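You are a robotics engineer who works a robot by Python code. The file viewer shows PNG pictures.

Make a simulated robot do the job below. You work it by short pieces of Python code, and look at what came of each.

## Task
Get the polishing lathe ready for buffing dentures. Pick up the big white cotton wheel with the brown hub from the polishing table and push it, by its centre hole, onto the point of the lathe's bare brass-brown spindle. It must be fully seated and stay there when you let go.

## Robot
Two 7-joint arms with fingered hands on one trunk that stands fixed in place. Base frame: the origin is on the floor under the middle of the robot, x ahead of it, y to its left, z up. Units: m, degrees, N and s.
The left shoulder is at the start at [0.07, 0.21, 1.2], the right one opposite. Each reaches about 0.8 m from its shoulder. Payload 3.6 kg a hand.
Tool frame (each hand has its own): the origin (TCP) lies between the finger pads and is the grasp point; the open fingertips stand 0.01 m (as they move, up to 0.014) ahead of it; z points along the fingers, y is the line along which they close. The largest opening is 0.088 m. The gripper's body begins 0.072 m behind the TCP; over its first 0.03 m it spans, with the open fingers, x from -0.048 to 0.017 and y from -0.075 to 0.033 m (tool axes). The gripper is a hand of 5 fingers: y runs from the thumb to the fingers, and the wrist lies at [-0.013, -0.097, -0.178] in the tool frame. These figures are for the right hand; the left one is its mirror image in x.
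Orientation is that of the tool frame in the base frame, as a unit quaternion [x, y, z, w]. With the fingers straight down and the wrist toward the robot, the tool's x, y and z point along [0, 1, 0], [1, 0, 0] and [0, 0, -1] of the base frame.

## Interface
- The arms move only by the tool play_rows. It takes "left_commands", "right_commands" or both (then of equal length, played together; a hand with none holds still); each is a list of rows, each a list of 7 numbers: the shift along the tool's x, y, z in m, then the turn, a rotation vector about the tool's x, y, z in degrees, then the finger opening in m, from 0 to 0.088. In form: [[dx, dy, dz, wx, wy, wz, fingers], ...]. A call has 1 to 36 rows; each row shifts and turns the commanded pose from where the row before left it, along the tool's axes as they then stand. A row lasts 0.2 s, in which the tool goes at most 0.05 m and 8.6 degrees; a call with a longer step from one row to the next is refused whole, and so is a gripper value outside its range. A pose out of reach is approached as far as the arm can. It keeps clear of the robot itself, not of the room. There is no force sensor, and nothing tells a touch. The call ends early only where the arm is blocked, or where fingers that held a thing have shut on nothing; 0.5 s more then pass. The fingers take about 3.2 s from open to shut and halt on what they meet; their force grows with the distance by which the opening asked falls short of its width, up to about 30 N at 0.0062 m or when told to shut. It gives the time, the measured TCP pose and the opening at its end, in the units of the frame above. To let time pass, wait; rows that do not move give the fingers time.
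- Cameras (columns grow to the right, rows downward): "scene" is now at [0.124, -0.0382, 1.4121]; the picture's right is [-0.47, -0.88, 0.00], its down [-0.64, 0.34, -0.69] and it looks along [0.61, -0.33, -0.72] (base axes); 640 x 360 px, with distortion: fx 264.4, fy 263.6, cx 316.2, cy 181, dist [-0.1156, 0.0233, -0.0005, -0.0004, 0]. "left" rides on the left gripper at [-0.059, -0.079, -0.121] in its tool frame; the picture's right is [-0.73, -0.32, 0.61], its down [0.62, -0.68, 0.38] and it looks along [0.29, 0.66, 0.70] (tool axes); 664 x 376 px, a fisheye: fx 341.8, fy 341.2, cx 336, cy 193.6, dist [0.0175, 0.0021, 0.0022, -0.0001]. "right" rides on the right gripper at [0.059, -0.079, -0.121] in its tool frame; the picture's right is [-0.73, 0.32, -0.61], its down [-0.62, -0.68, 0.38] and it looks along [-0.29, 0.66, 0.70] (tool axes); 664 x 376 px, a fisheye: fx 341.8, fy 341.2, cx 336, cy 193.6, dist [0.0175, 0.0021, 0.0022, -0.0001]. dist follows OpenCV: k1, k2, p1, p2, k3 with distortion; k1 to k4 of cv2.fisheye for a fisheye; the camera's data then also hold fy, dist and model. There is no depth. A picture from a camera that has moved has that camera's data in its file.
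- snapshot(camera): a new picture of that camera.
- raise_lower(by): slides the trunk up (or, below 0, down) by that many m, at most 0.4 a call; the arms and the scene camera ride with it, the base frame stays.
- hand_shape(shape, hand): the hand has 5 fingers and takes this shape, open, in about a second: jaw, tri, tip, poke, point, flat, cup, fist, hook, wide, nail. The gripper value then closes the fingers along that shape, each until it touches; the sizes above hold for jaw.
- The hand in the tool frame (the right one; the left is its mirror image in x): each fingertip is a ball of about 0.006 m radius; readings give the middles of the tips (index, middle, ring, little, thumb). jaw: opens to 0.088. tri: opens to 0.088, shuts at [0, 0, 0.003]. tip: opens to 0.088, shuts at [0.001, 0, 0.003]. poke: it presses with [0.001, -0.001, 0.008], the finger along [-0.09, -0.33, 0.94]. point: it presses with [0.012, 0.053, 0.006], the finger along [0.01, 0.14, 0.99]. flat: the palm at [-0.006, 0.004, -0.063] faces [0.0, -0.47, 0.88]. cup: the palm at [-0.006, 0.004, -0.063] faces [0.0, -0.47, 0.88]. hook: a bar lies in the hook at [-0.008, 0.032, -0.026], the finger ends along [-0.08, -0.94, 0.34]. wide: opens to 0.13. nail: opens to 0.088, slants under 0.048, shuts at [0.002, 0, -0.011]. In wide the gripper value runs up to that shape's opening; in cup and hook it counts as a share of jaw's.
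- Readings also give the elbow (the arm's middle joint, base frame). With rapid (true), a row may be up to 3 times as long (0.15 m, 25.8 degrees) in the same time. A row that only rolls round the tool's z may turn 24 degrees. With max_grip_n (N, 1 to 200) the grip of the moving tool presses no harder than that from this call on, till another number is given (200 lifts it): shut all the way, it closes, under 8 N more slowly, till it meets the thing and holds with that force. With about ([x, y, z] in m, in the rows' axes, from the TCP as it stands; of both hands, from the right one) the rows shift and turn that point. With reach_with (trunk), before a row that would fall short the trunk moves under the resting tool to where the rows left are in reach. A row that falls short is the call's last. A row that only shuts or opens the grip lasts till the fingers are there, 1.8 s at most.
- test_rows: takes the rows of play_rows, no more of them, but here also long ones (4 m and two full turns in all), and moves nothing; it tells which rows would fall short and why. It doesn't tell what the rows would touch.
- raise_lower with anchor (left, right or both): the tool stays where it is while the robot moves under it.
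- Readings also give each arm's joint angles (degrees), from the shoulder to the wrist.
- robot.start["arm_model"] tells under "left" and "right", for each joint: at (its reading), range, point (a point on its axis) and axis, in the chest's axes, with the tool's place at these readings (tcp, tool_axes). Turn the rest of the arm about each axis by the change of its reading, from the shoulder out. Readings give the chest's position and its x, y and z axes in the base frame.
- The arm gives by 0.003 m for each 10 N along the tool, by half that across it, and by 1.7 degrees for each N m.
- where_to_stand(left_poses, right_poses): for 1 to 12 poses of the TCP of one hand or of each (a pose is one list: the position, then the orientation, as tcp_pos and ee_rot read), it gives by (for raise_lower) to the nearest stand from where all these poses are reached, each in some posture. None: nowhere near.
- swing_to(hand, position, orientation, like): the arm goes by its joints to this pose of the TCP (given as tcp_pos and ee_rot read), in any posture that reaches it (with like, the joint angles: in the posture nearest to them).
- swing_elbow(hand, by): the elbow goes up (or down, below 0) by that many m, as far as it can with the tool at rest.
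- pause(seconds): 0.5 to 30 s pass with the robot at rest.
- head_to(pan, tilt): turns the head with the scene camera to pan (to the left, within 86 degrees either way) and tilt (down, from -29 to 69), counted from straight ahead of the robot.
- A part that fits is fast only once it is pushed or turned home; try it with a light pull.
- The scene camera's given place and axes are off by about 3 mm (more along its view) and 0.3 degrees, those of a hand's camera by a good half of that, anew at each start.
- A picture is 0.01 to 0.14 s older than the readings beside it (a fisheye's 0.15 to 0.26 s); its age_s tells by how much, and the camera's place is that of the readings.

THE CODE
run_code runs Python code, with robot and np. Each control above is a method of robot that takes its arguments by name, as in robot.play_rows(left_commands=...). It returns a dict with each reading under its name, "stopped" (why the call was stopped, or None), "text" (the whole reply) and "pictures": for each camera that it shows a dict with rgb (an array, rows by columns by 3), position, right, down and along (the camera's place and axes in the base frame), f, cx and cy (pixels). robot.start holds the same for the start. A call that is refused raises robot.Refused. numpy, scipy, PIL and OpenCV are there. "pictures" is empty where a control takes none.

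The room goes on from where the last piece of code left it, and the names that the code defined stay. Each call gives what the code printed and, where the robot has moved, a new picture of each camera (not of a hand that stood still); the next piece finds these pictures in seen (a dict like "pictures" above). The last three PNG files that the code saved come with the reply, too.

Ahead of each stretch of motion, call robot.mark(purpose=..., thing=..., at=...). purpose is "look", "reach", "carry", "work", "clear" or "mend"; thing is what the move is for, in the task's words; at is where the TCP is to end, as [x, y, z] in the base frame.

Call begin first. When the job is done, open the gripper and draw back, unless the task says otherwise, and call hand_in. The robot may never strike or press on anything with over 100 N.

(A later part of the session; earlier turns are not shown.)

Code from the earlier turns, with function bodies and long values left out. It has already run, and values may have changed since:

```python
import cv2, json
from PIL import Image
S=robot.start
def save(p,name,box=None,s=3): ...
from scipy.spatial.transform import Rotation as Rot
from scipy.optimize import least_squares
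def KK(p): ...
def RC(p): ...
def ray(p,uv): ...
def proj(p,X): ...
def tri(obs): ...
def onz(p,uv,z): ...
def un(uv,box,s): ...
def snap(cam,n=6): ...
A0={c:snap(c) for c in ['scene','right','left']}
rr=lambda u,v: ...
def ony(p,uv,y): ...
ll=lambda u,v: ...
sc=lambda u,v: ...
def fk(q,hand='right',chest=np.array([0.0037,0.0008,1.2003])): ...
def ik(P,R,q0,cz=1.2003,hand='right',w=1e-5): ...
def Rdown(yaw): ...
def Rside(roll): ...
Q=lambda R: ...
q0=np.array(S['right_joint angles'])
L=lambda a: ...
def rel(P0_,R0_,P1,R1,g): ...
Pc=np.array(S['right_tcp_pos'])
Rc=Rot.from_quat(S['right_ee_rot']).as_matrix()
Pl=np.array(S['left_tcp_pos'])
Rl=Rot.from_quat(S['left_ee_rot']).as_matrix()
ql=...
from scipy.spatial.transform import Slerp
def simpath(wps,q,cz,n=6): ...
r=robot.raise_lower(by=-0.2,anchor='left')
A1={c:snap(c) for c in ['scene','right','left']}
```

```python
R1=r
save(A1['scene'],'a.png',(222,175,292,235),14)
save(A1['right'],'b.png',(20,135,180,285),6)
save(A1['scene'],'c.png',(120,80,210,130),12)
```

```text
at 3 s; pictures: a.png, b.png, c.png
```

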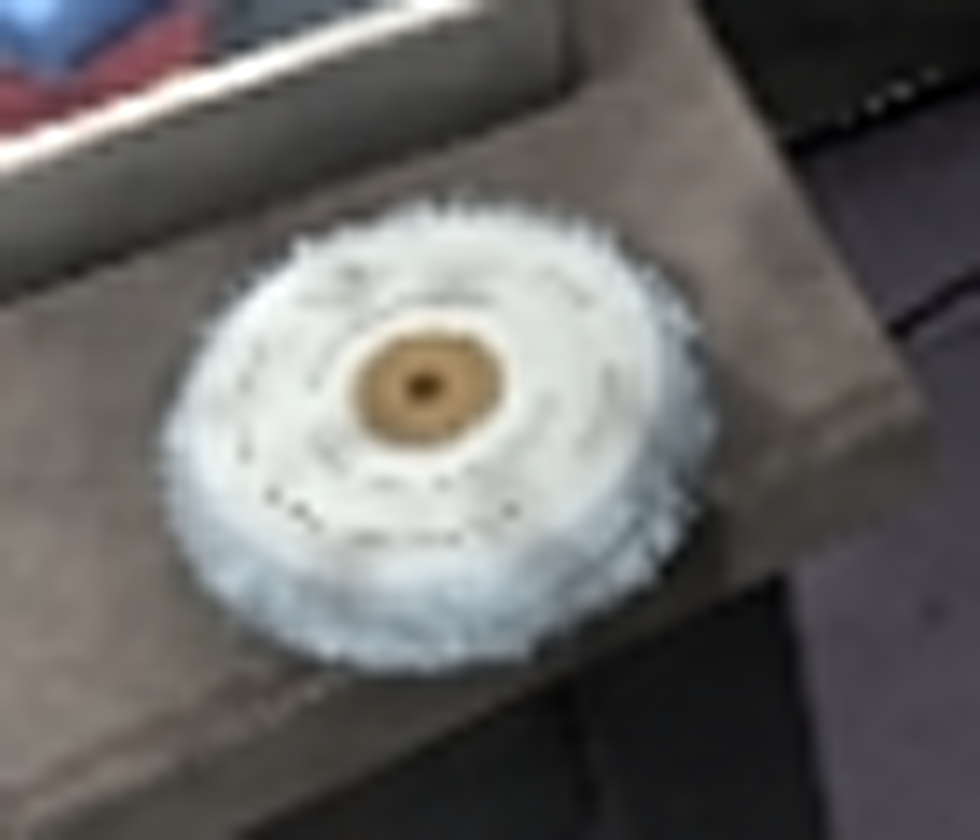

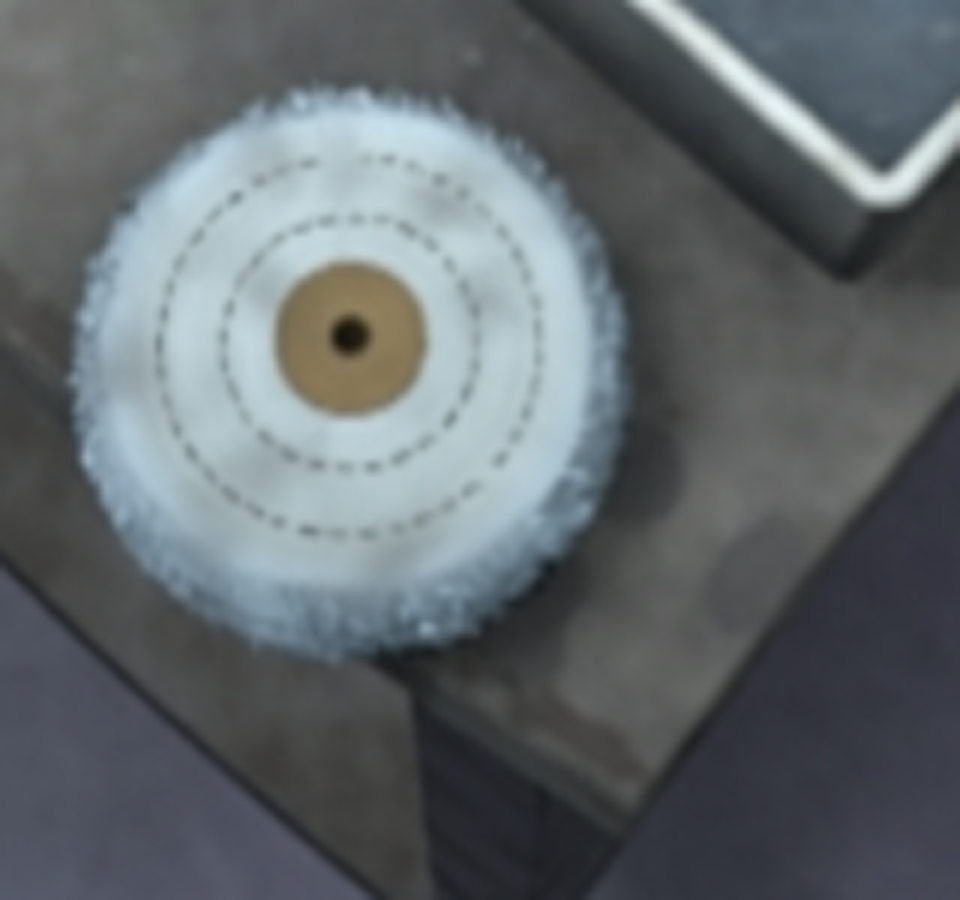

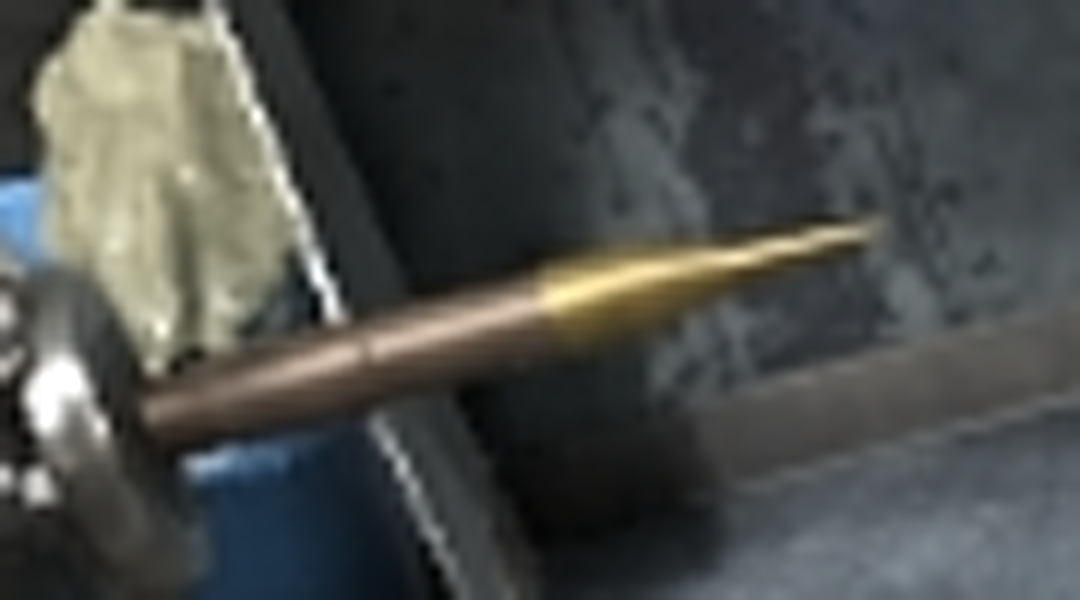

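```python
s1=lambda u,v:(A1['scene'],un((u,v),(222,175),14))
r1=lambda u,v:(A1['right'],un((u,v),(20,135),6))
s0=lambda u,v:(A0['scene'],un((u,v),(236,224),14))
r0=lambda u,v:(A0['right'],un((u,v),(44,210),10))
print(tri([s0(419,384),r0(404,413),s1(428,388),r1(351,338)]))
print(tri([s1(428,388),r1(351,338)]))
print(tri([r0(404,413),r1(351,338)]),tri([s0(419,384),s1(428,388)]))
print('tray foot',tri([s0(528,82),s1(580,82),r1(845,280)]))
print('table corner',tri([s0(800,368),r0(722,880),s1(922,400),r1(632,815)]))
H=tri([s0(419,384),r0(404,413),s1(428,388),r1(351,338)])[0]
def circ(C,R,rad,n=72):
    a=np.linspace(0,2*np.pi,n);return np.array(C)+rad*(np.outer(np.cos(a),R[:,0])+np.outer(np.sin(a),R[:,1]))
def over(p,name,box,s,curves,dots=()):
    im=cv2.resize(p['rgb'][box[1]:box[3],box[0]:box[2]],None,fx=s,fy=s,interpolation=cv2.INTER_CUBIC).copy()
    cols=[(255,0,0),(0,255,0),(0,100,255),(255,255,0),(255,0,255),(0,255,255)]
    for i,c in enumerate(curves):
        uv=(proj(p,c)-box[:2]+.5)*s-.5
        cv2.polylines(im,[np.round(uv*16).astype(np.int32)],False,cols[i%6],1,cv2.LINE_AA,4)
    for i,d in enumerate(dots):
        uv=(proj(p,d)-box[:2]+.5)*s-.5
        cv2.drawMarker(im,tuple(int(round(x)) for x in uv),cols[i%6],cv2.MARKER_CROSS,12,1)
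    Image.fromarray(im).save(name)
I=np.eye(3)
cs=[circ(H,I,0.011),circ(H-[0,0,.002],I,0.037),circ(H-[0,0,.010],I,0.04),circ(H-[0,0,.018],I,0.038),circ(H,I,0.003)]
over(A1['scene'],'a.png',(222,175,292,235),14,cs)
over(A1['right'],'b.png',(20,135,180,285),6,cs)
```

```text
(array([ 0.4832, -0.0834,  0.7963]), [array([ 0.4, -0.2]), array([ 0. , -0.4]), array([-0.1,  0.2]), array([-0.4, -0.2])])
(array([ 0.4833, -0.0839,  0.7967]), [array([0., 0.]), array([-0. , -0.1])])
(array([ 0.4825, -0.0844,  0.7987]), [array([ 0.2, -0. ]), array([-0.3,  0. ])]) (array([ 0.482 , -0.0829,  0.7983]), [array([ 0.3, -0.1]), array([-0.3,  0.1])])
tray foot (array([ 0.5472, -0.1285,  0.7801]), [array([ 0.1, -0.2]), array([-0. ,  0.2]), array([-0.2, -0.2])])
table corner (array([ 0.4633, -0.1522,  0.7758]), [array([ 0.9, -0. ]), array([-0.6, -0.8]), array([0.1, 0.1]), array([-0.4, -1.7])])
at 3 s; pictures: a.png, b.png
```

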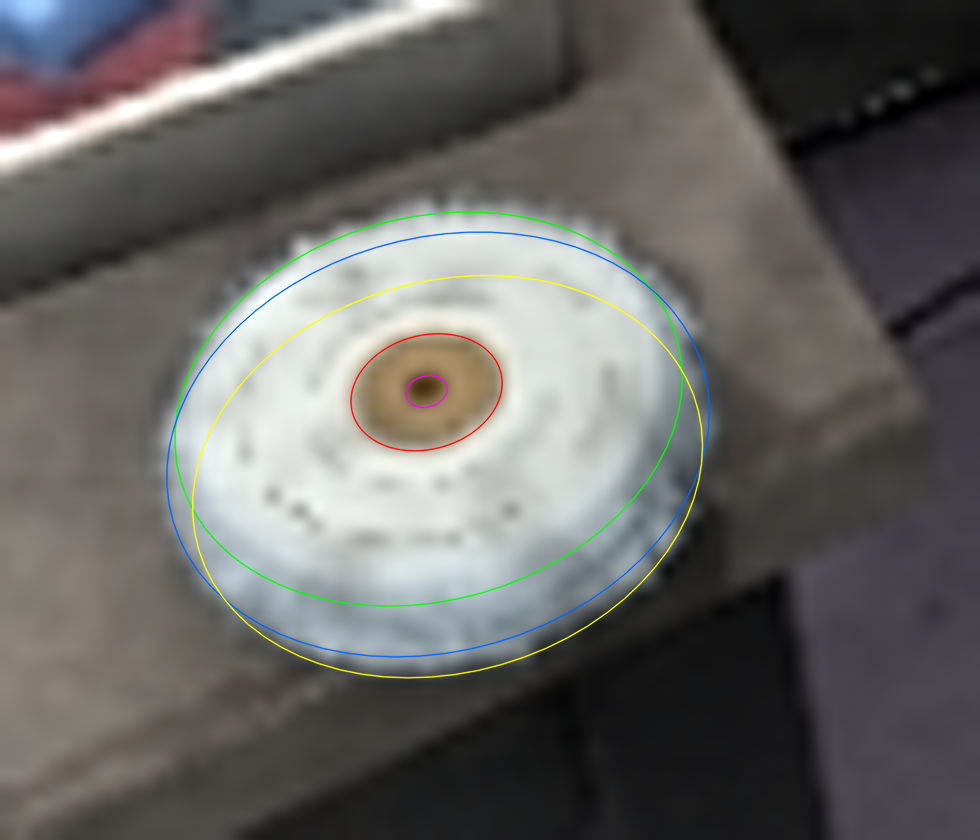

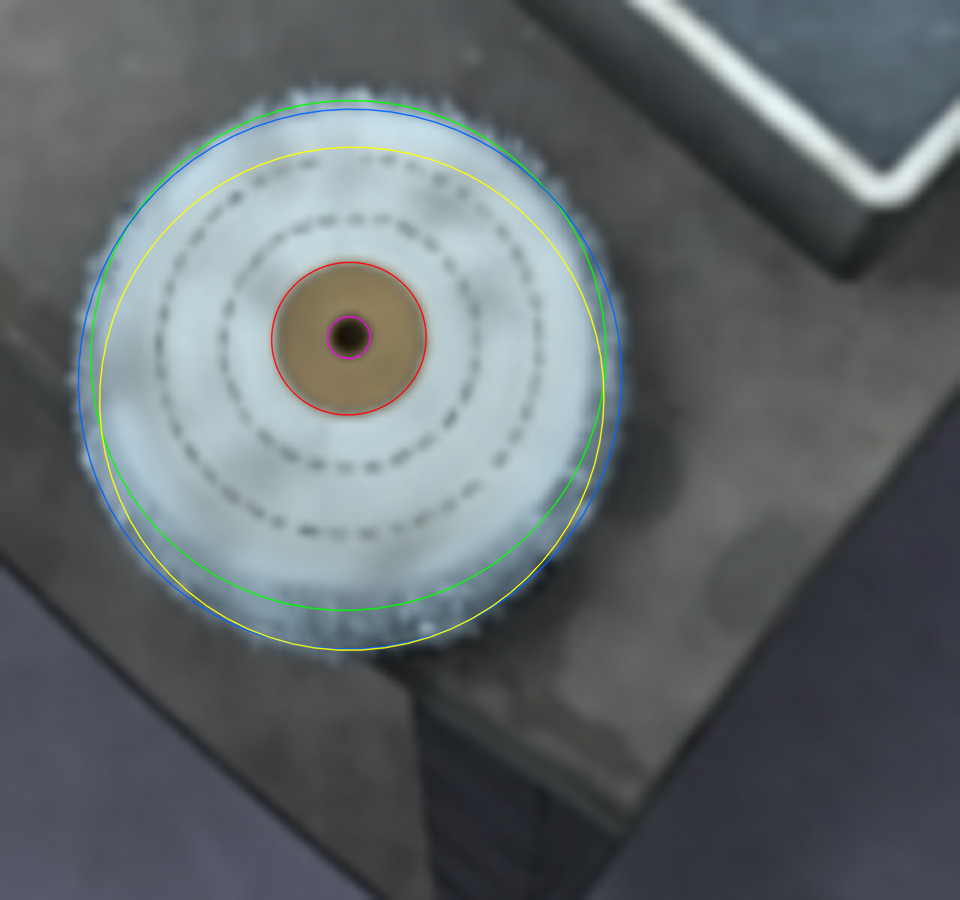

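```python
def pose(r): return np.array(r['right_tcp_pos']),Rot.from_quat(r['right_ee_rot']).as_matrix()
def rows_from(P,R,poses,gs):
    out=[]
    for (P1,R1_),g in zip(poses,gs):
        out.append(rel(P,R,P1,R1_,g));P,R=np.array(P1),R1_
    return out
def ease(n,a=0.25):
    t=(np.arange(n)+.5)/n;v=np.minimum(1,np.minimum(t,1-t)/a);s=np.cumsum(v);return np.clip(s/s[-1],0,1)
def bez(C,t):
    C=[np.array(c,float) for c in C]
    while len(C)>1: C=[a*(1-t)+b*t for a,b in zip(C[:-1],C[1:])]
    return C[0]
def short(r):
    print({k:r[k] for k in ['stopped','time','right_tcp_pos','right_ee_rot','right_finger_gap','right_fingertips','right_joint angles','chest position'] if k in r})
H=np.array([0.4832,-0.0838,0.797])
Rg=Rdown(80);Pg=H+0.0045*Rg[:,0];Pg[2]=0.790
robot.mark(purpose='reach',thing='big white cotton wheel',at=L(Pg))
r=robot.hand_shape(shape='wide',hand='right');short(r)
P,R=pose(r);P=(P+pose(R1)[0])/2
Ph=Pg+[0,0,0.04]
ts=ease(13);sl=Slerp([0,1],Rot.from_matrix([R,Rg]))
poses=[(bez([P,Ph+[0,0,0.07],Ph],t),sl(t).as_matrix()) for t in ts]
rows=rows_from(P,R,poses,[0.104]*len(poses))
print(robot.test_rows(right_commands=rows)['text'])
r=robot.play_rows(right_commands=rows);short(r);R2=r
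A2={c:snap(c) for c in ['scene','right','left']}
```

```text
{'stopped': None, 'time': 4.4, 'right_tcp_pos': [0.4812, -0.2279, 0.9523], 'right_ee_rot': [0.707, 0.707, -0.001, 0.0], 'right_finger_gap': 0.1288, 'right_fingertips': [[0.0051, 0.071, -0.0119], [-0.0081, 0.0692, -0.0097], [-0.023, 0.0681, -0.0112], [-0.0378, 0.0636, -0.0295], [-0.0004, -0.0699, -0.0124]], 'right_joint angles': [115.9, 63.8, -93.9, 122.4, 78.3, -81.0, 59.7], 'chest position': [0.001, 0.0003, 1.0002]}
every row is in reach
right fingertips at the last pose, as now bent (base frame): [[0.486, -0.012, 0.842], [0.499, -0.015, 0.84], [0.513, -0.019, 0.842], [0.526, -0.027, 0.859], [0.467, -0.152, 0.843]]
{'stopped': None, 'time': 8.1, 'right_tcp_pos': [0.479, -0.084, 0.8298], 'right_ee_rot': [0.09, 0.996, 0.002, -0.001], 'right_finger_gap': 0.1029, 'right_fingertips': [[0.0054, 0.0567, -0.0023], [-0.0092, 0.0581, -0.0006], [-0.0229, 0.0585, -0.0049], [-0.0361, 0.0543, -0.0204], [0.0003, -0.0579, -0.0027]], 'right_joint angles': [95.1, 47.5, -94.9, 107.1, 108.1, -53.4, -25.6], 'chest position': [0.003, 0.0001, 1.0001]}
scene 1.0941937405136453 [array([ 0.1239, -0.0379,  1.212 ]), array([ 0.1239, -0.0379,  1.212 ])]
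right 1.6204229562935042 [array([ 0.407 , -0.1503,  0.9504]), array([ 0.407 , -0.1503,  0.9504])]
left 1.283120256512779 [array([0.4061, 0.1795, 1.2728]), array([0.4061, 0.1795, 1.2728])]
at 8 s; pictures: scene, right
```

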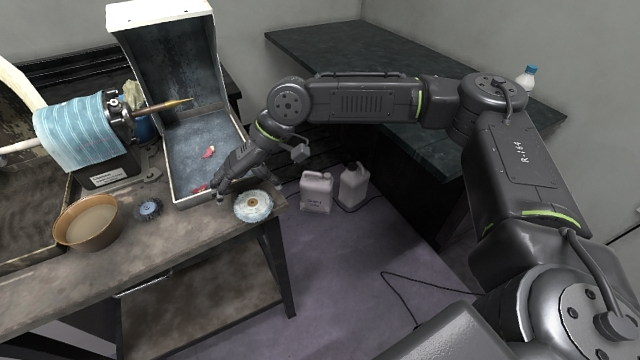

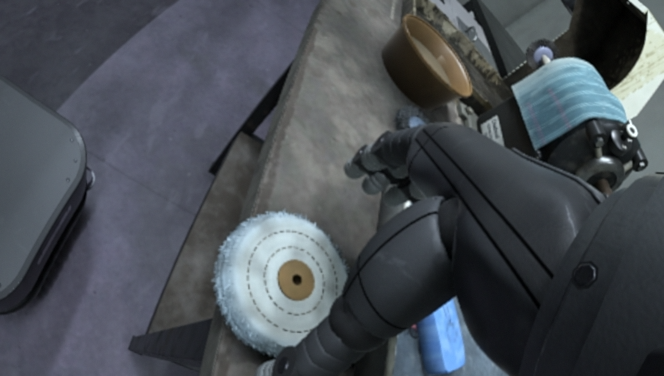

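```python
def hubfit(p,guess,rad=30):
    im=p['rgb'].astype(float);x0,y0=int(guess[0]-rad),int(guess[1]-rad)
    c=im[y0:y0+2*rad,x0:x0+2*rad];b=cv2.resize(c[...,0]-c[...,2],None,fx=8,fy=8,interpolation=cv2.INTER_CUBIC)
    th=(np.percentile(b,95)+np.percentile(b,30))/2
    cn=max(cv2.findContours((b>th).astype(np.uint8),cv2.RETR_EXTERNAL,cv2.CHAIN_APPROX_NONE)[0],key=len)
    e=cv2.fitEllipse(cn);return un(e[0],(x0,y0),8),np.array(e[1])/8
hs=[]
for p,rad in ((A0['right'],14),(A1['right'],22),(A2['right'],32),(A0['scene'],8),(A1['scene'],9)):
    c,ax=hubfit(p,proj(p,H),rad);hs.append((p,c));print(c,ax)
print(tri(hs));print(tri(hs[:3]))
H=tri(hs[:3])[0]
cs=[circ(H,I,0.011),circ(H-[0,0,.002],I,0.037),circ(H-[0,0,.009],I,0.04),circ(H-[0,0,.016],I,0.038),circ(H,I,0.003)]
over(A2['right'],'b.png',(195,195,375,376),6,cs)
save(A2['scene'],'a.png',(190,110,320,240),8)
```

```text
(84.10412788391113, 250.91302013397217) [14.8589 15.811 ]
(77.98194313049316, 190.85121154785156) [24.7351 25.1499]
(295.6860809326172, 279.73801040649414) [35.1326 41.2863]
(265.54235649108887, 250.95606231689453) [7.1941 8.1406]
(252.07317352294922, 202.12217903137207) [ 7.9553 10.3991]
(array([ 0.4834, -0.0836,  0.7963]), [array([ 0.1, -0.5]), array([ 0. , -0.1]), array([-0.7, -1.1]), array([ 0.4, -0.2]), array([-0. ,  0.2])])
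(array([ 0.4826, -0.0846,  0.7988]), [array([ 0.2, -0. ]), array([0.2, 0.2]), array([-0.1, -0.9])])
at 8 s; pictures: b.png, a.png
```

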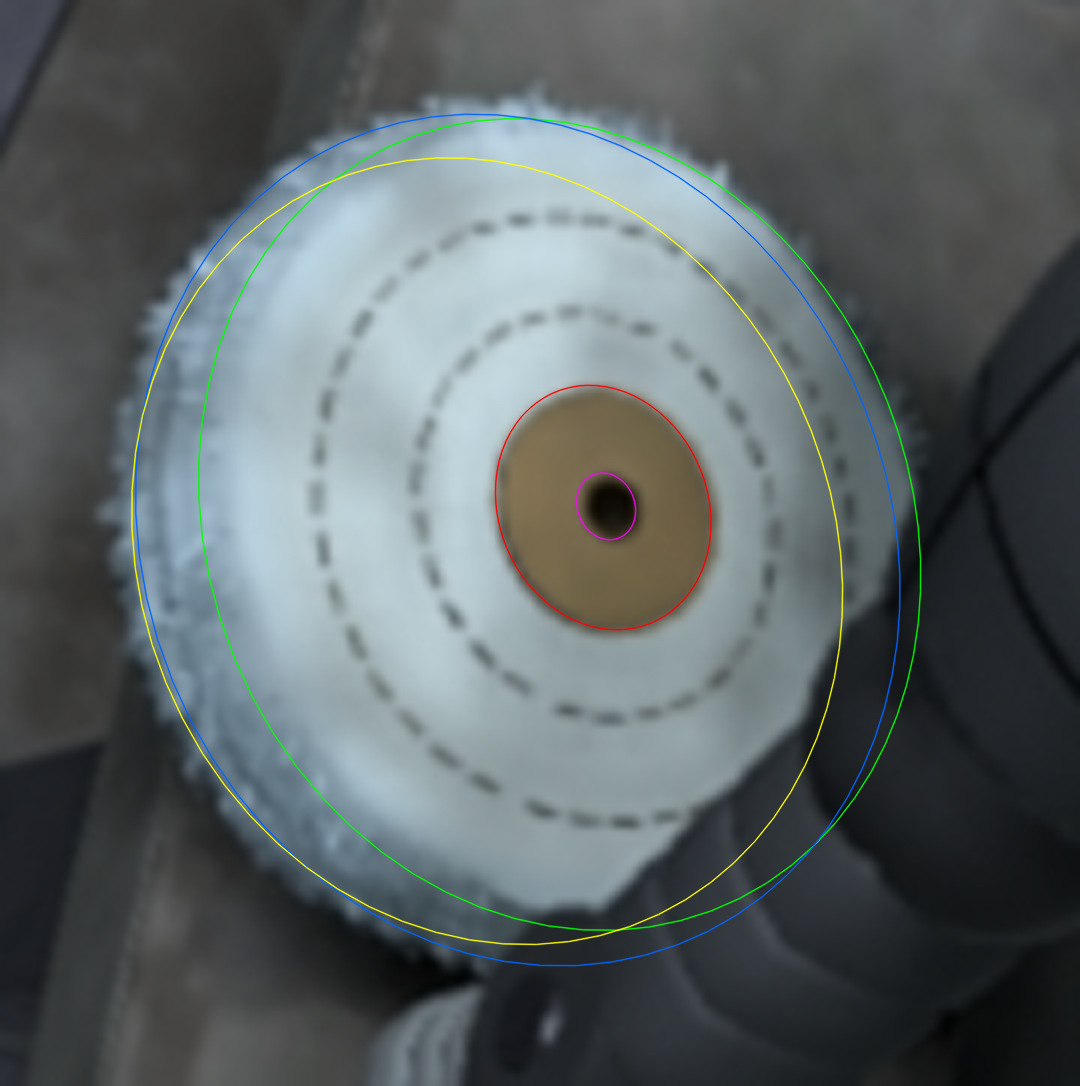

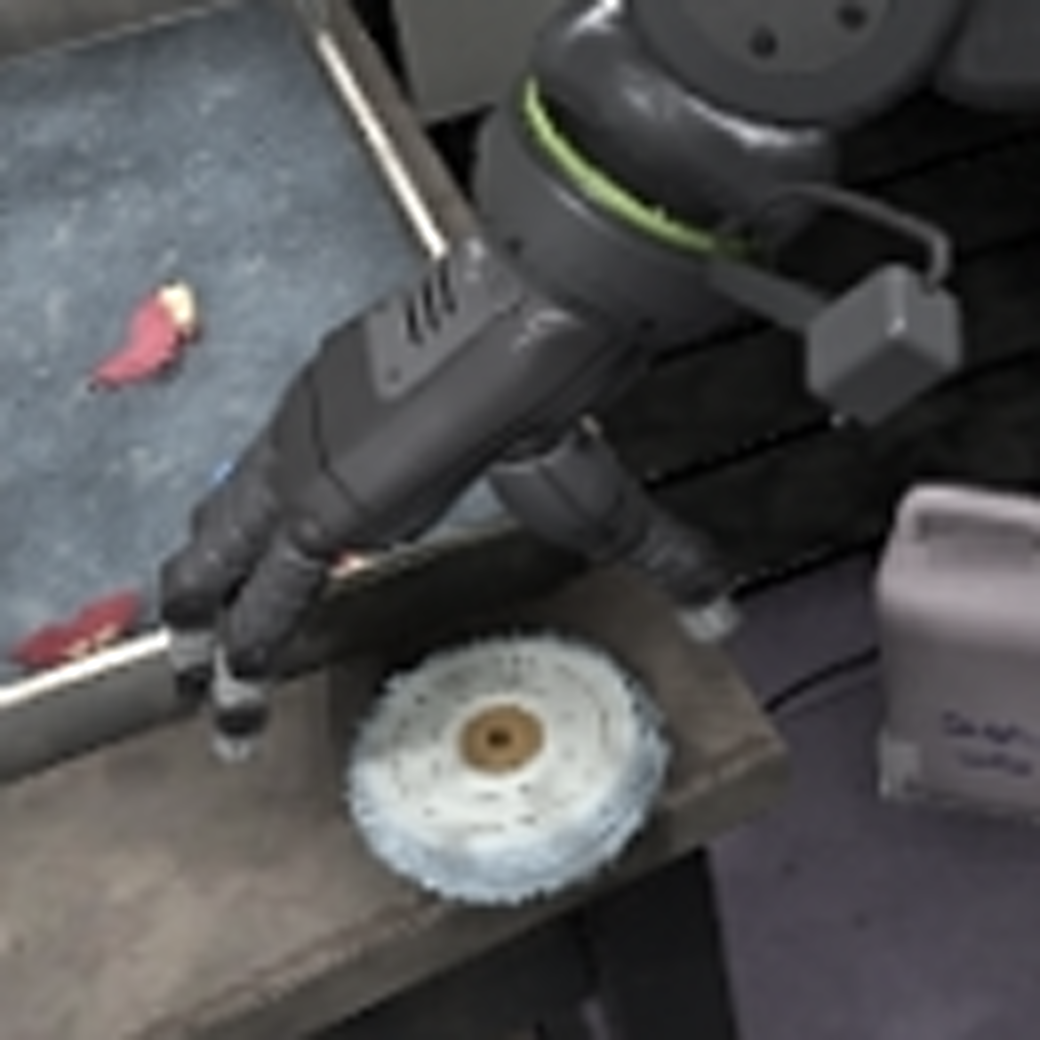

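```python
H=np.array([0.4830,-0.0841,0.798])
Pcmd,Rcmd=Ph.copy(),Rg.copy()
Pg=H+0.0025*Rg[:,0];Pg[2]=0.790
robot.mark(purpose='reach',thing='big white cotton wheel',at=L(Pg))
ts=ease(5,0.3)
poses=[(Pcmd*(1-t)+Pg*t,Rg) for t in ts]
rows=rows_from(Pcmd,Rcmd,poses,[0.1,0.096,0.096,0.096,0.096])+[[0,0,0,0,0,0,0.06]]*2
r=robot.play_rows(right_commands=rows);short(r);R3=r
Pcmd=Pg.copy()
A3={c:snap(c) for c in ['scene','right','left']}
save(A3['right'],'b.png',(220,140,440,376),5)
save(A3['scene'],'a.png',(190,110,320,240),8)
```

```text
{'stopped': None, 'time': 10.9, 'right_tcp_pos': [0.4814, -0.0829, 0.7912], 'right_ee_rot': [0.087, 0.996, 0.001, 0.002], 'right_finger_gap': 0.0799, 'right_fingertips': [[0.0057, 0.0392, 0.0026], [-0.0099, 0.0413, 0.0034], [-0.0242, 0.0378, -0.0003], [-0.0359, 0.0319, -0.0102], [0.0004, -0.0461, 0.0019]], 'right_joint angles': [93.0, 46.8, -99.4, 106.1, 106.4, -48.3, -28.3], 'chest position': [0.0029, 0.0002, 1.0001]}
scene 1.0957522430054034 [array([ 0.1238, -0.0378,  1.212 ]), array([ 0.1238, -0.0378,  1.212 ])]
right 1.8576962827618586 [array([ 0.4089, -0.1518,  0.91  ]), array([ 0.4089, -0.1518,  0.91  ])]
left 1.47814194844513 [array([0.4057, 0.1795, 1.2729]), array([0.4057, 0.1795, 1.2729])]
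at 11 s; pictures: scene, right, b.png, a.png
```

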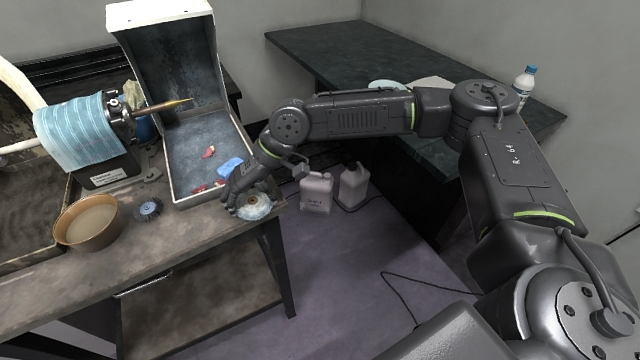

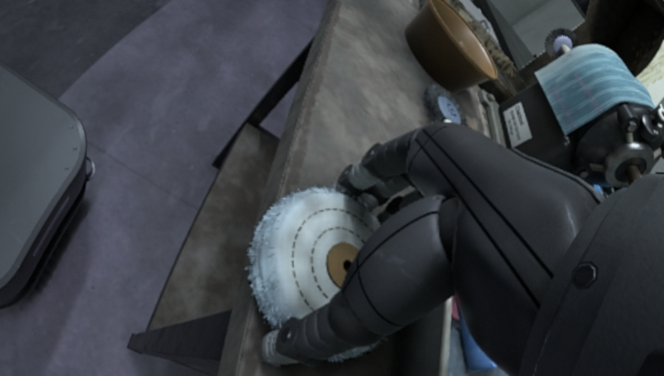

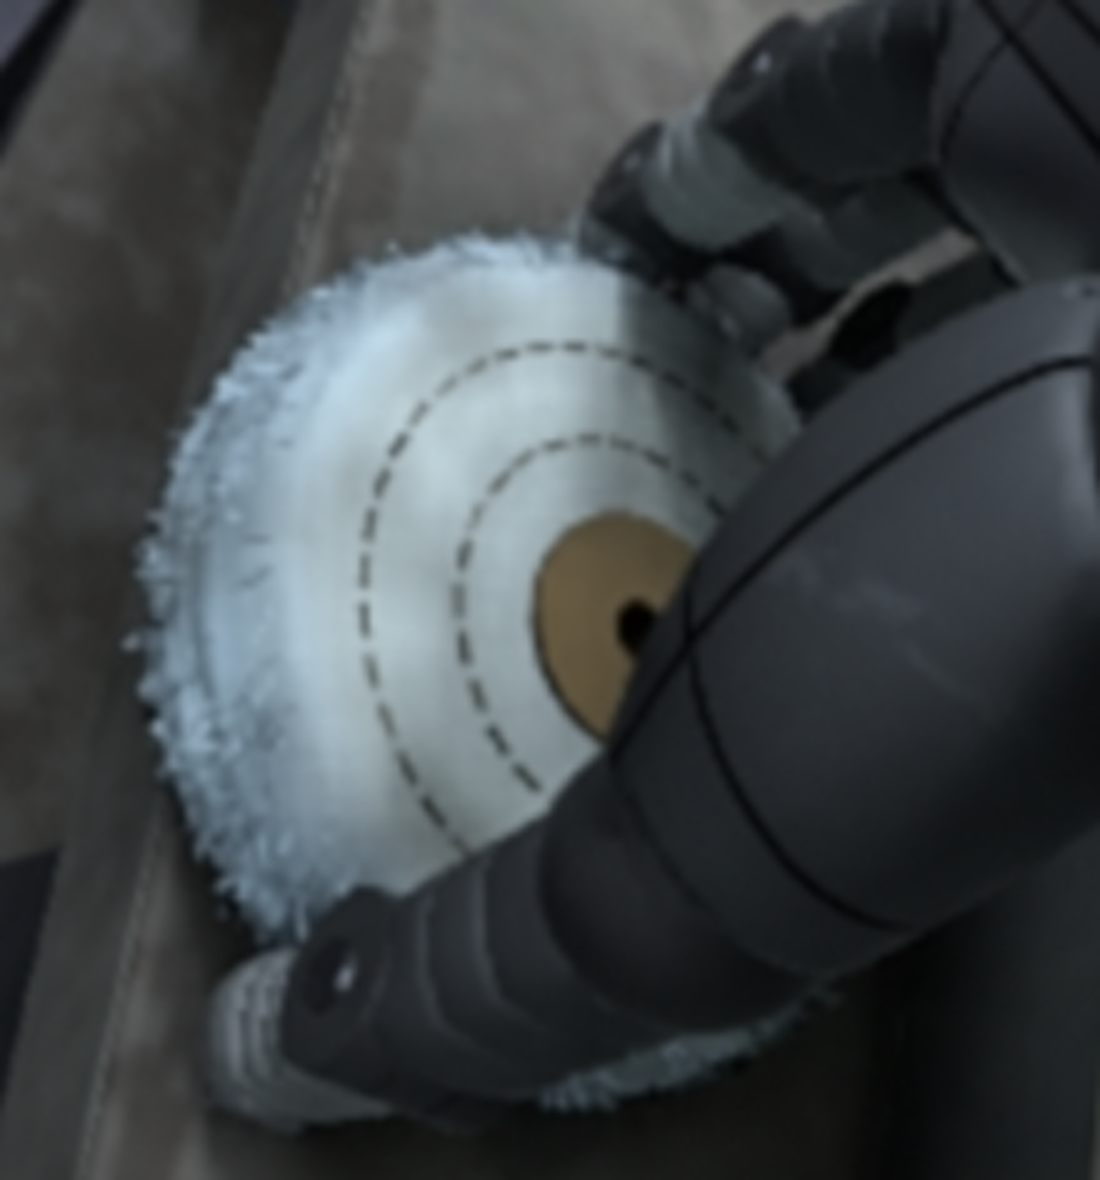

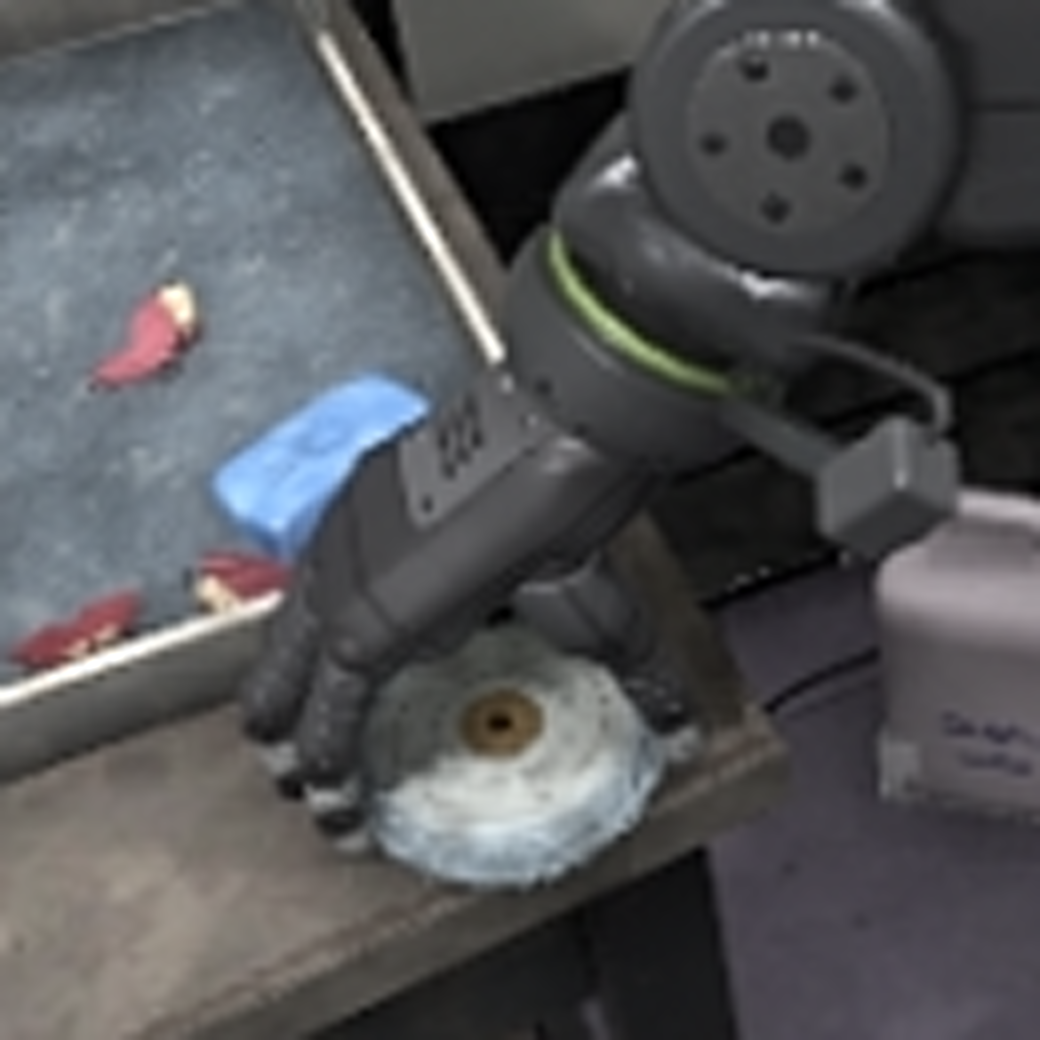

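```python
from scipy.ndimage import map_coordinates, gaussian_filter
def frameN(n):
    n=n/np.linalg.norm(n);a=np.cross([0.3,0.5,0.8],n);a/=np.linalg.norm(a);return np.c_[a,np.cross(n,a),n]
def refine(p,pts,w=2.5):
    # snap rough polyline (px) to the dark stitch line
    g=p['rgb'].astype(float).mean(2);pts=np.array(pts)
    from scipy.interpolate import splprep,splev
    tck,u=splprep(pts.T,s=0);ln=np.linalg.norm(np.diff(pts,axis=0),axis=1).sum()
    uu=np.linspace(0,1,int(ln));c=np.array(splev(uu,tck)).T;d=np.array(splev(uu,tck,der=1)).T
    d/=np.linalg.norm(d,axis=1)[:,None];nn=d[:,::-1]*[1,-1];s=np.linspace(-w,w,41);out=[]
    for a,b in zip(c,nn):
        q=a+np.outer(s,b);v=map_coordinates(g,[q[:,1],q[:,0]],order=3)
        v=v-np.linspace(v[0],v[-1],len(v));i=v.argmin()
        out.append((*q[i],-v[i]/g[int(a[1]),int(a[0])]))
    out=np.array(out);return out[out[:,2]>np.median(out[:,2])][:,:2]
def plane_r(p,uvs,C,n):
    res=[]
    for uv in uvs:
        o,d=uv if isinstance(uv,tuple) else ray(p,uv);X=o+d*((C-o)@n)/(d@n);res.append(np.linalg.norm(X-C))
    return np.array(res)
U=lambda l,b,s:[un(x,b,s) for x in l]
o2=refine(A2['right'],U([(690,815),(620,823),(540,810),(440,745),(375,670),(330,580),(315,490),(325,405),(362,322),(445,243),(560,217),(660,240),(745,300),(808,395),(840,490),(850,570)],(195,195),6))
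i2=refine(A2['right'],U([(610,718),(520,688),(452,615),(418,530),(425,440),(470,355),(570,312),(642,328),(710,378),(757,460),(774,535),(755,625),(715,682),(660,710)],(195,195),6))
p=A2['right'];H2=onz(p,hs[2][1],0.798);print(H2)
for pts_ in (o2,i2):
    rs=[ray(p,u) for u in pts_]
    s=least_squares(lambda x:plane_r(p,rs,H2+[0,0,x[1]],np.array([0,0,1.]))-x[0],[0.02,0]);print(s.x,s.fun.std())
    s=least_squares(lambda x:plane_r(p,rs,H2+[x[1],x[2],0],np.array([x[3],x[4],1.]))-x[0],[0.02,0,0,0,0]);print(' free',s.x,s.fun.std())
o3=refine(A3['right'],U([(462,850),(410,770),(375,685),(363,600),(370,520),(400,445),(450,380),(540,345),(610,352),(680,383),(730,420)],(220,140),5))
i3=refine(A3['right'],U([(533,785),(487,715),(463,645),(458,580),(475,515),(520,462),(595,438),(660,460),(718,508)],(220,140),5))
```

```text
[ 0.4832 -0.0847  0.798 ]
[ 0.0274 -0.0004] 0.00010793579360934862
 free [ 0.0273 -0.0002 -0.0002  0.0031 -0.0037] 0.00010320277604299497
[ 0.0183 -0.0005] 0.0001190534723914978
 free [ 0.0183 -0.0002 -0.0002  0.0099  0.0016] 0.00011128110286702732
at 11 s; pictures: none, as the robot has not moved
```

```python
def wheelfit(p,o,i,C0,n0):
    ro=[ray(p,u) for u in o];ri=[ray(p,u) for u in i];F=frameN(np.array(n0,float))
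    def N(x): n=F@[x[3],x[4],1];return n/np.linalg.norm(n)
    f=lambda x:np.r_[plane_r(p,ro,x[:3]-0.0004*N(x),N(x))-0.0274,plane_r(p,ri,x[:3]-0.0005*N(x),N(x))-0.0183]
    s=least_squares(f,[*C0,0,0],loss='soft_l1',f_scale=0.0002,x_scale=[.001,.001,.001,.02,.02],gtol=1e-15);return s.x[:3],N(s.x),s.fun.std()
print(wheelfit(A2['right'],o2,i2,H,[0,0,1]))
C3,n3,e=wheelfit(A3['right'],o3,i3,H,[0,0,1]);print(C3,n3,e,np.degrees(np.arccos(n3[2])))
print('tool',Rg.T@(C3-Pg),Rg.T@n3)
c,ax=hubfit(A3['scene'],proj(A3['scene'],C3),8);print(c,proj(A3['scene'],C3))
c,ax=hubfit(A2['scene'],proj(A2['scene'],H2),8);print(c,proj(A2['scene'],H2))
def wheelcurves(C,n):
    F=frameN(n);return [circ(C,F,0.011),circ(C-.0004*n,F,0.0274),circ(C-.009*n,F,0.04),circ(C-.016*n,F,0.038),circ(C,F,0.003)]
over(A3['right'],'b.png',(220,140,440,376),5,wheelcurves(C3,n3))
over(A3['scene'],'a.png',(215,165,295,235),12,wheelcurves(C3,n3))
save(A3['left'],'c.png',(560,100,664,240),8)
```

```text
(array([ 0.4831, -0.0848,  0.7982]), array([ 0.0048, -0.0009,  1.    ]), np.float64(0.00011186666009117671))
[ 0.4874 -0.0877  0.7986] [0.0009 0.0179 0.9998] 7.610186762832302e-05 1.024993020627162
tool [-0.0074 -0.0028 -0.0086] [ 0.0022  0.0178 -0.9998]
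(252.40719175338745, 200.13813018798828) [253.2497 199.3173]
(252.21062660217285, 201.90492248535156) [252.5454 201.4366]
at 11 s; pictures: b.png, a.png, c.png
```

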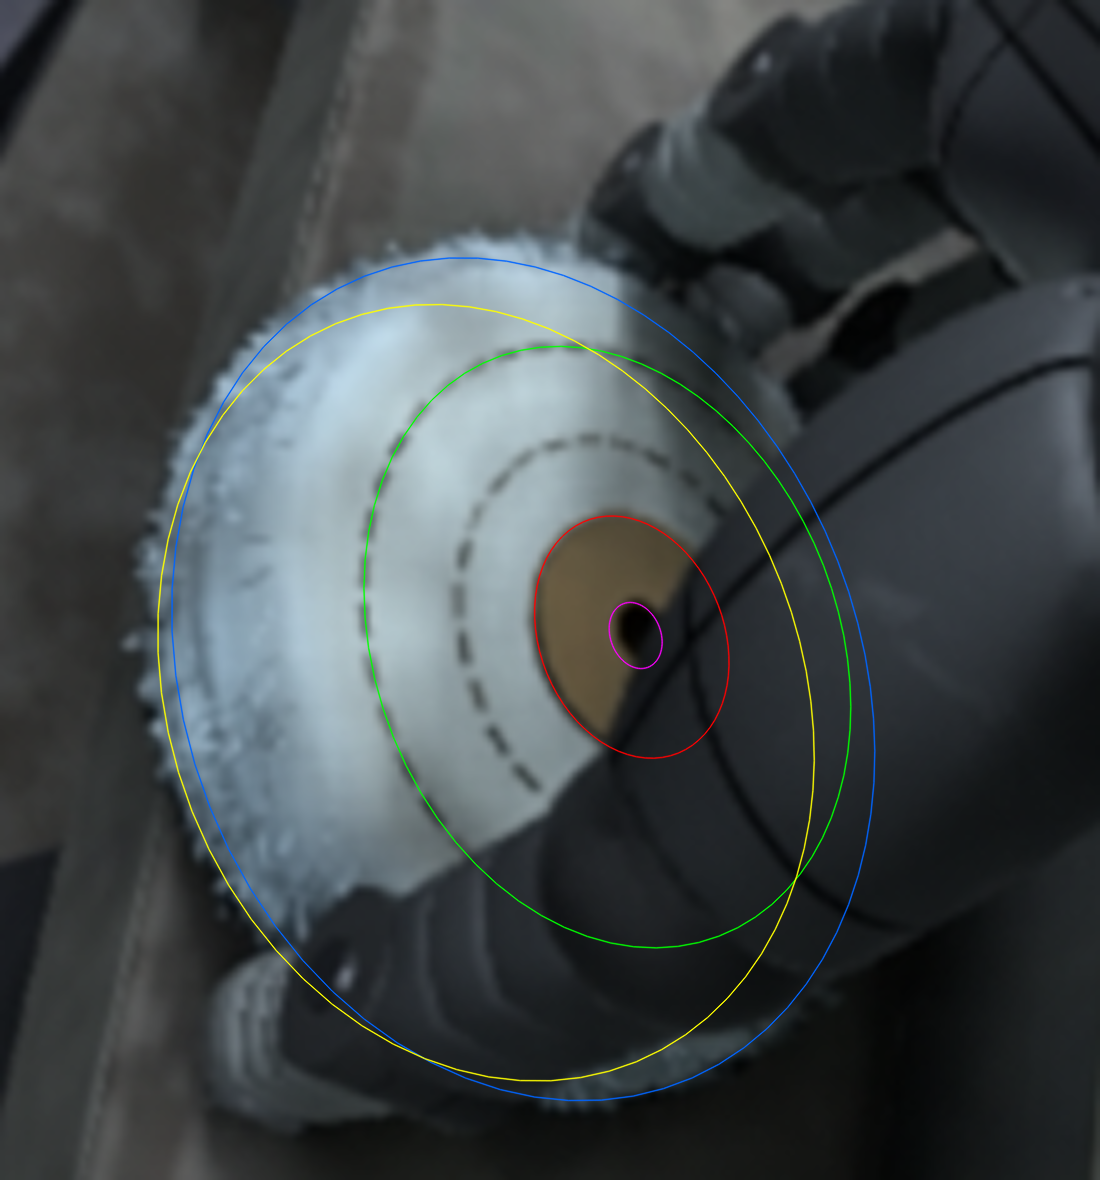

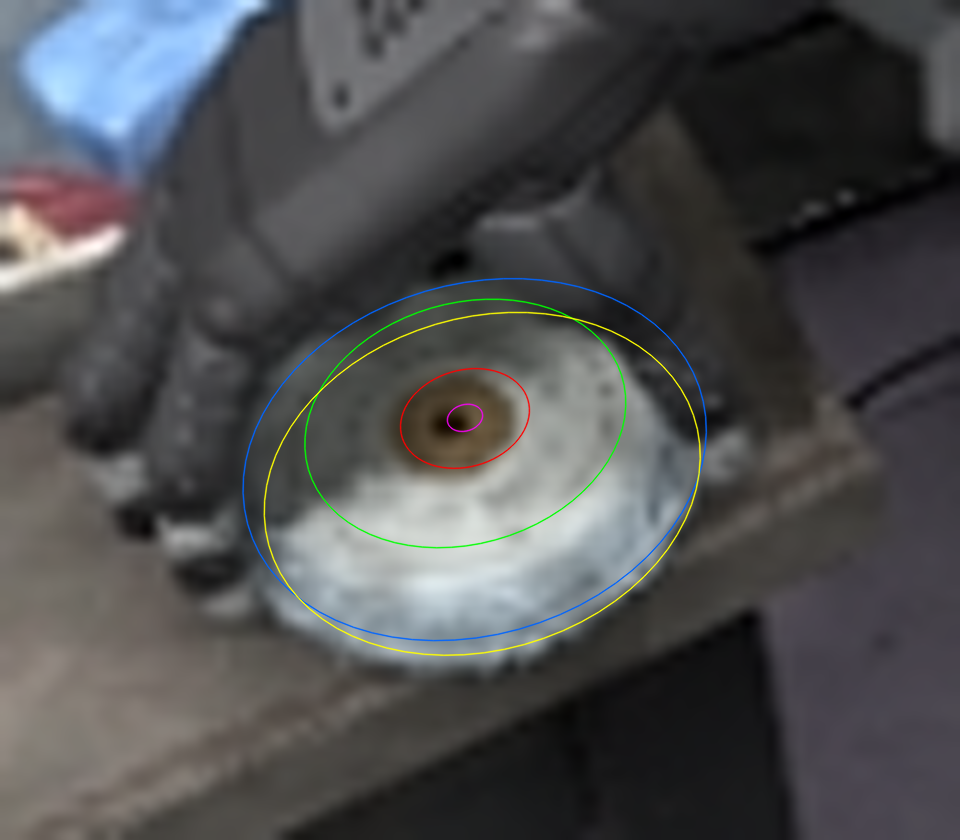

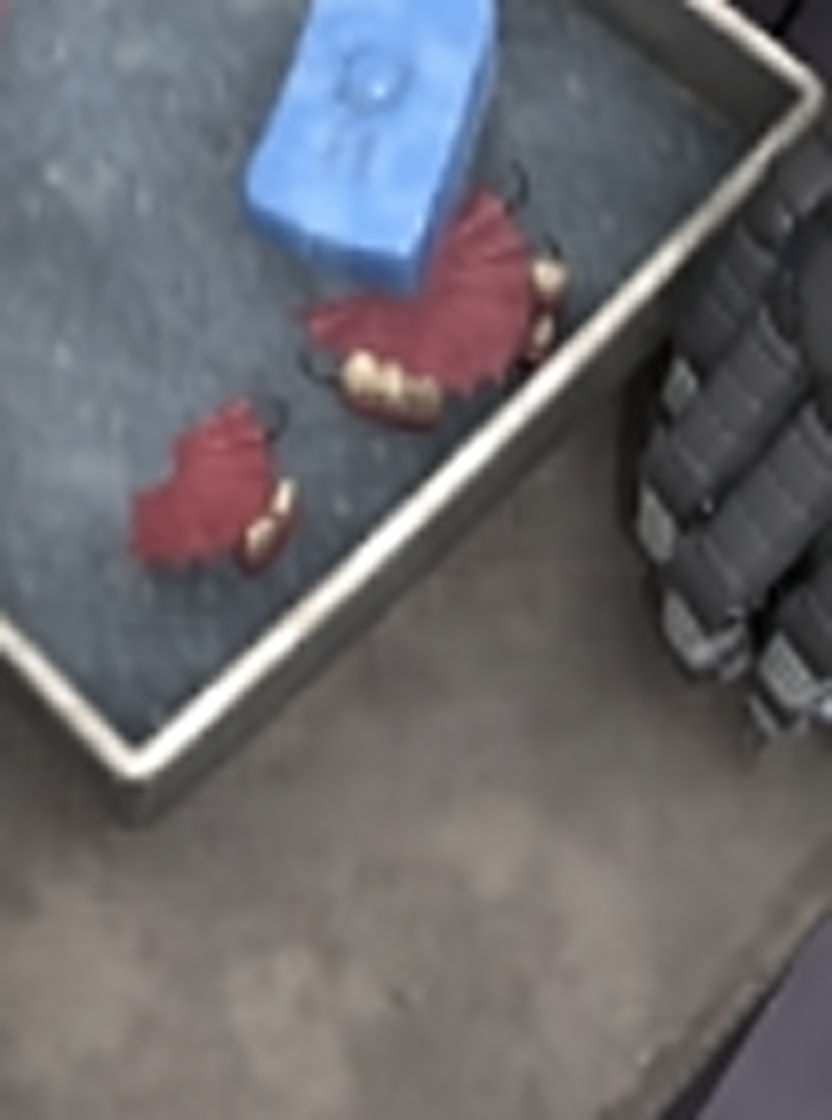

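```python
import itertools
Rs=Rside(15)
def boxpts(a,b,n=5): return np.array(list(itertools.product(*[np.linspace(a[i],b[i],n) for i in range(3)])))
sph=np.random.RandomState(0).randn(200,3);sph/=np.linalg.norm(sph,axis=1)[:,None]
cloud=np.r_[boxpts([-.048,-.057,-.07],[.02,.058,.009]),boxpts([-.048,-.075,-.102],[.017,.033,-.072]),circ([-.0074,-.0028,.01],I,.042),
  sph*.045+[-.013,-.064,-.134],sph*.05+[-.013,-.097,-.178],sph*.025+[.059,-.079,-.121]]
Pv=np.array([0.695,-0.082,0.893])
n=22;ts=ease(n,0.2);sl=Slerp([0,1],Rot.from_matrix([Rg,Rs]))
tr=np.r_[np.zeros(3),ease(n-3,0.2)]
poses=[(bez([Pg,Pg+[0,0,0.16],[0.55,-0.082,0.893],Pv],t),sl(u).as_matrix()) for t,u in zip(ts,tr)]
for P,R in poses:
    W=cloud@R.T+P;m=(W[:,0]>0.54)&(W[:,1]>-0.14);print(P,W[m,2].min().round(3) if m.any() else None,W[:,2].min().round(3),np.linalg.norm(W-[0.745,-0.046,0.921],axis=1).min().round(3))
rows=rows_from(Pg,Rg,poses,[0.06]*n)
print(np.linalg.norm(np.array(rows)[:,3:6],axis=1).max())
Pseat=np.array([0.749,-0.022,0.928])
print(robot.test_rows(right_commands=rows+[rel(Pv,Rs,Pseat-[0,0.045,0],Rs,.06),[0,0,0.05,0,0,0,.06]])['text'])
print(Rs.T@(np.array([0.744,-0.046,0.921])-Pv))
```

```text
[ 0.4805 -0.0837  0.7931] None 0.783 0.213
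[ 0.4807 -0.0837  0.8019] None 0.792 0.212
[ 0.4812 -0.0836  0.8157] None 0.806 0.21
[ 0.4828 -0.0836  0.8329] 0.824 0.822 0.205
[ 0.4859 -0.0836  0.8512] 0.842 0.838 0.197
[ 0.4904 -0.0835  0.8662] 0.854 0.848 0.187
[ 0.4962 -0.0834  0.8781] 0.858 0.853 0.175
[ 0.5034 -0.0832  0.8873] 0.861 0.856 0.162
[ 0.512  -0.0831  0.8941] 0.863 0.856 0.151
[ 0.522  -0.083   0.8987] 0.863 0.856 0.14
[ 0.5334 -0.0828  0.9015] 0.86 0.855 0.131
[ 0.5462 -0.0827  0.9027] 0.858 0.853 0.123
[ 0.5603 -0.0826  0.9027] 0.856 0.851 0.116
[ 0.5759 -0.0824  0.9018] 0.853 0.85 0.11
[ 0.5929 -0.0823  0.9002] 0.849 0.849 0.098
[ 0.6114 -0.0822  0.8982] 0.848 0.848 0.081
[ 0.6313 -0.0821  0.8962] 0.846 0.846 0.061
[ 0.6526 -0.082   0.8945] 0.84 0.84 0.041
[ 0.6705 -0.082   0.8935] 0.836 0.836 0.031
[ 0.6839 -0.082   0.8931] 0.833 0.833 0.032
[ 0.6922 -0.082   0.893 ] 0.832 0.832 0.036
[ 0.695 -0.082  0.893] 0.832 0.832 0.034
8.081740977558315
every row is in reach
right fingertips at the last pose, as now bent (base frame): [[0.787, -0.014, 0.923], [0.785, -0.014, 0.908], [0.779, -0.017, 0.896], [0.77, -0.027, 0.886], [0.704, -0.015, 0.941]]
[0.0397 0.0401 0.036 ]
at 11 s; pictures: scene
```

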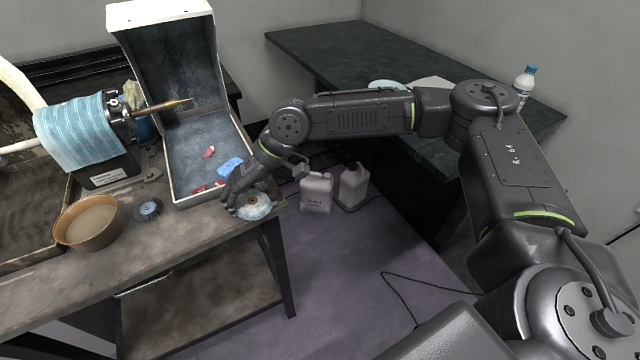

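```python
Pv=np.array([0.70,-0.081,0.895])
poses=[(bez([Pg,Pg+[0,0,0.15],[0.55,-0.082,0.893],Pv],t),sl(u).as_matrix()) for t,u in zip(ts,tr)]
rows=rows_from(Pg,Rg,poses,[0.06]*n)
robot.mark(purpose='carry',thing='big white cotton wheel',at=[0.749,-0.064,0.928])
r=robot.play_rows(right_commands=rows);short(r);R4=r
Pcmd,Rcmd=Pv.copy(),Rs.copy()
A4={c:snap(c) for c in ['scene','right','left']}
save(A4['right'],'b.png',(220,140,440,376),5)
save(A4['scene'],'a.png',(130,60,290,180),7)
save(A4['left'],'c.png',(430,0,620,130),6)
```

```text
{'stopped': None, 'time': 15.9, 'right_tcp_pos': [0.6996, -0.0827, 0.8953], 'right_ee_rot': [0.561, 0.432, 0.431, -0.56], 'right_finger_gap': 0.0791, 'right_fingertips': [[0.0052, 0.0378, 0.0027], [-0.0084, 0.0412, 0.003], [-0.0232, 0.038, 0.0001], [-0.0359, 0.0319, -0.0102], [-0.0004, -0.046, 0.0025]], 'right_joint angles': [68.0, 33.8, -65.3, 63.3, 137.4, -30.6, 31.2], 'chest position': [0.0029, 0.001, 0.9985]}
scene 1.096355384494402 [array([ 0.1244, -0.038 ,  1.2114]), array([ 0.1244, -0.038 ,  1.2114])]
right 1.1884349835994799 [array([ 0.639 , -0.2033,  0.973 ]), array([ 0.639 , -0.2033,  0.973 ])]
left 1.2604703403026034 [array([0.4057, 0.1794, 1.273 ]), array([0.4057, 0.1794, 1.273 ])]
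at 16 s; pictures: scene, right, b.png, a.png, c.png
```

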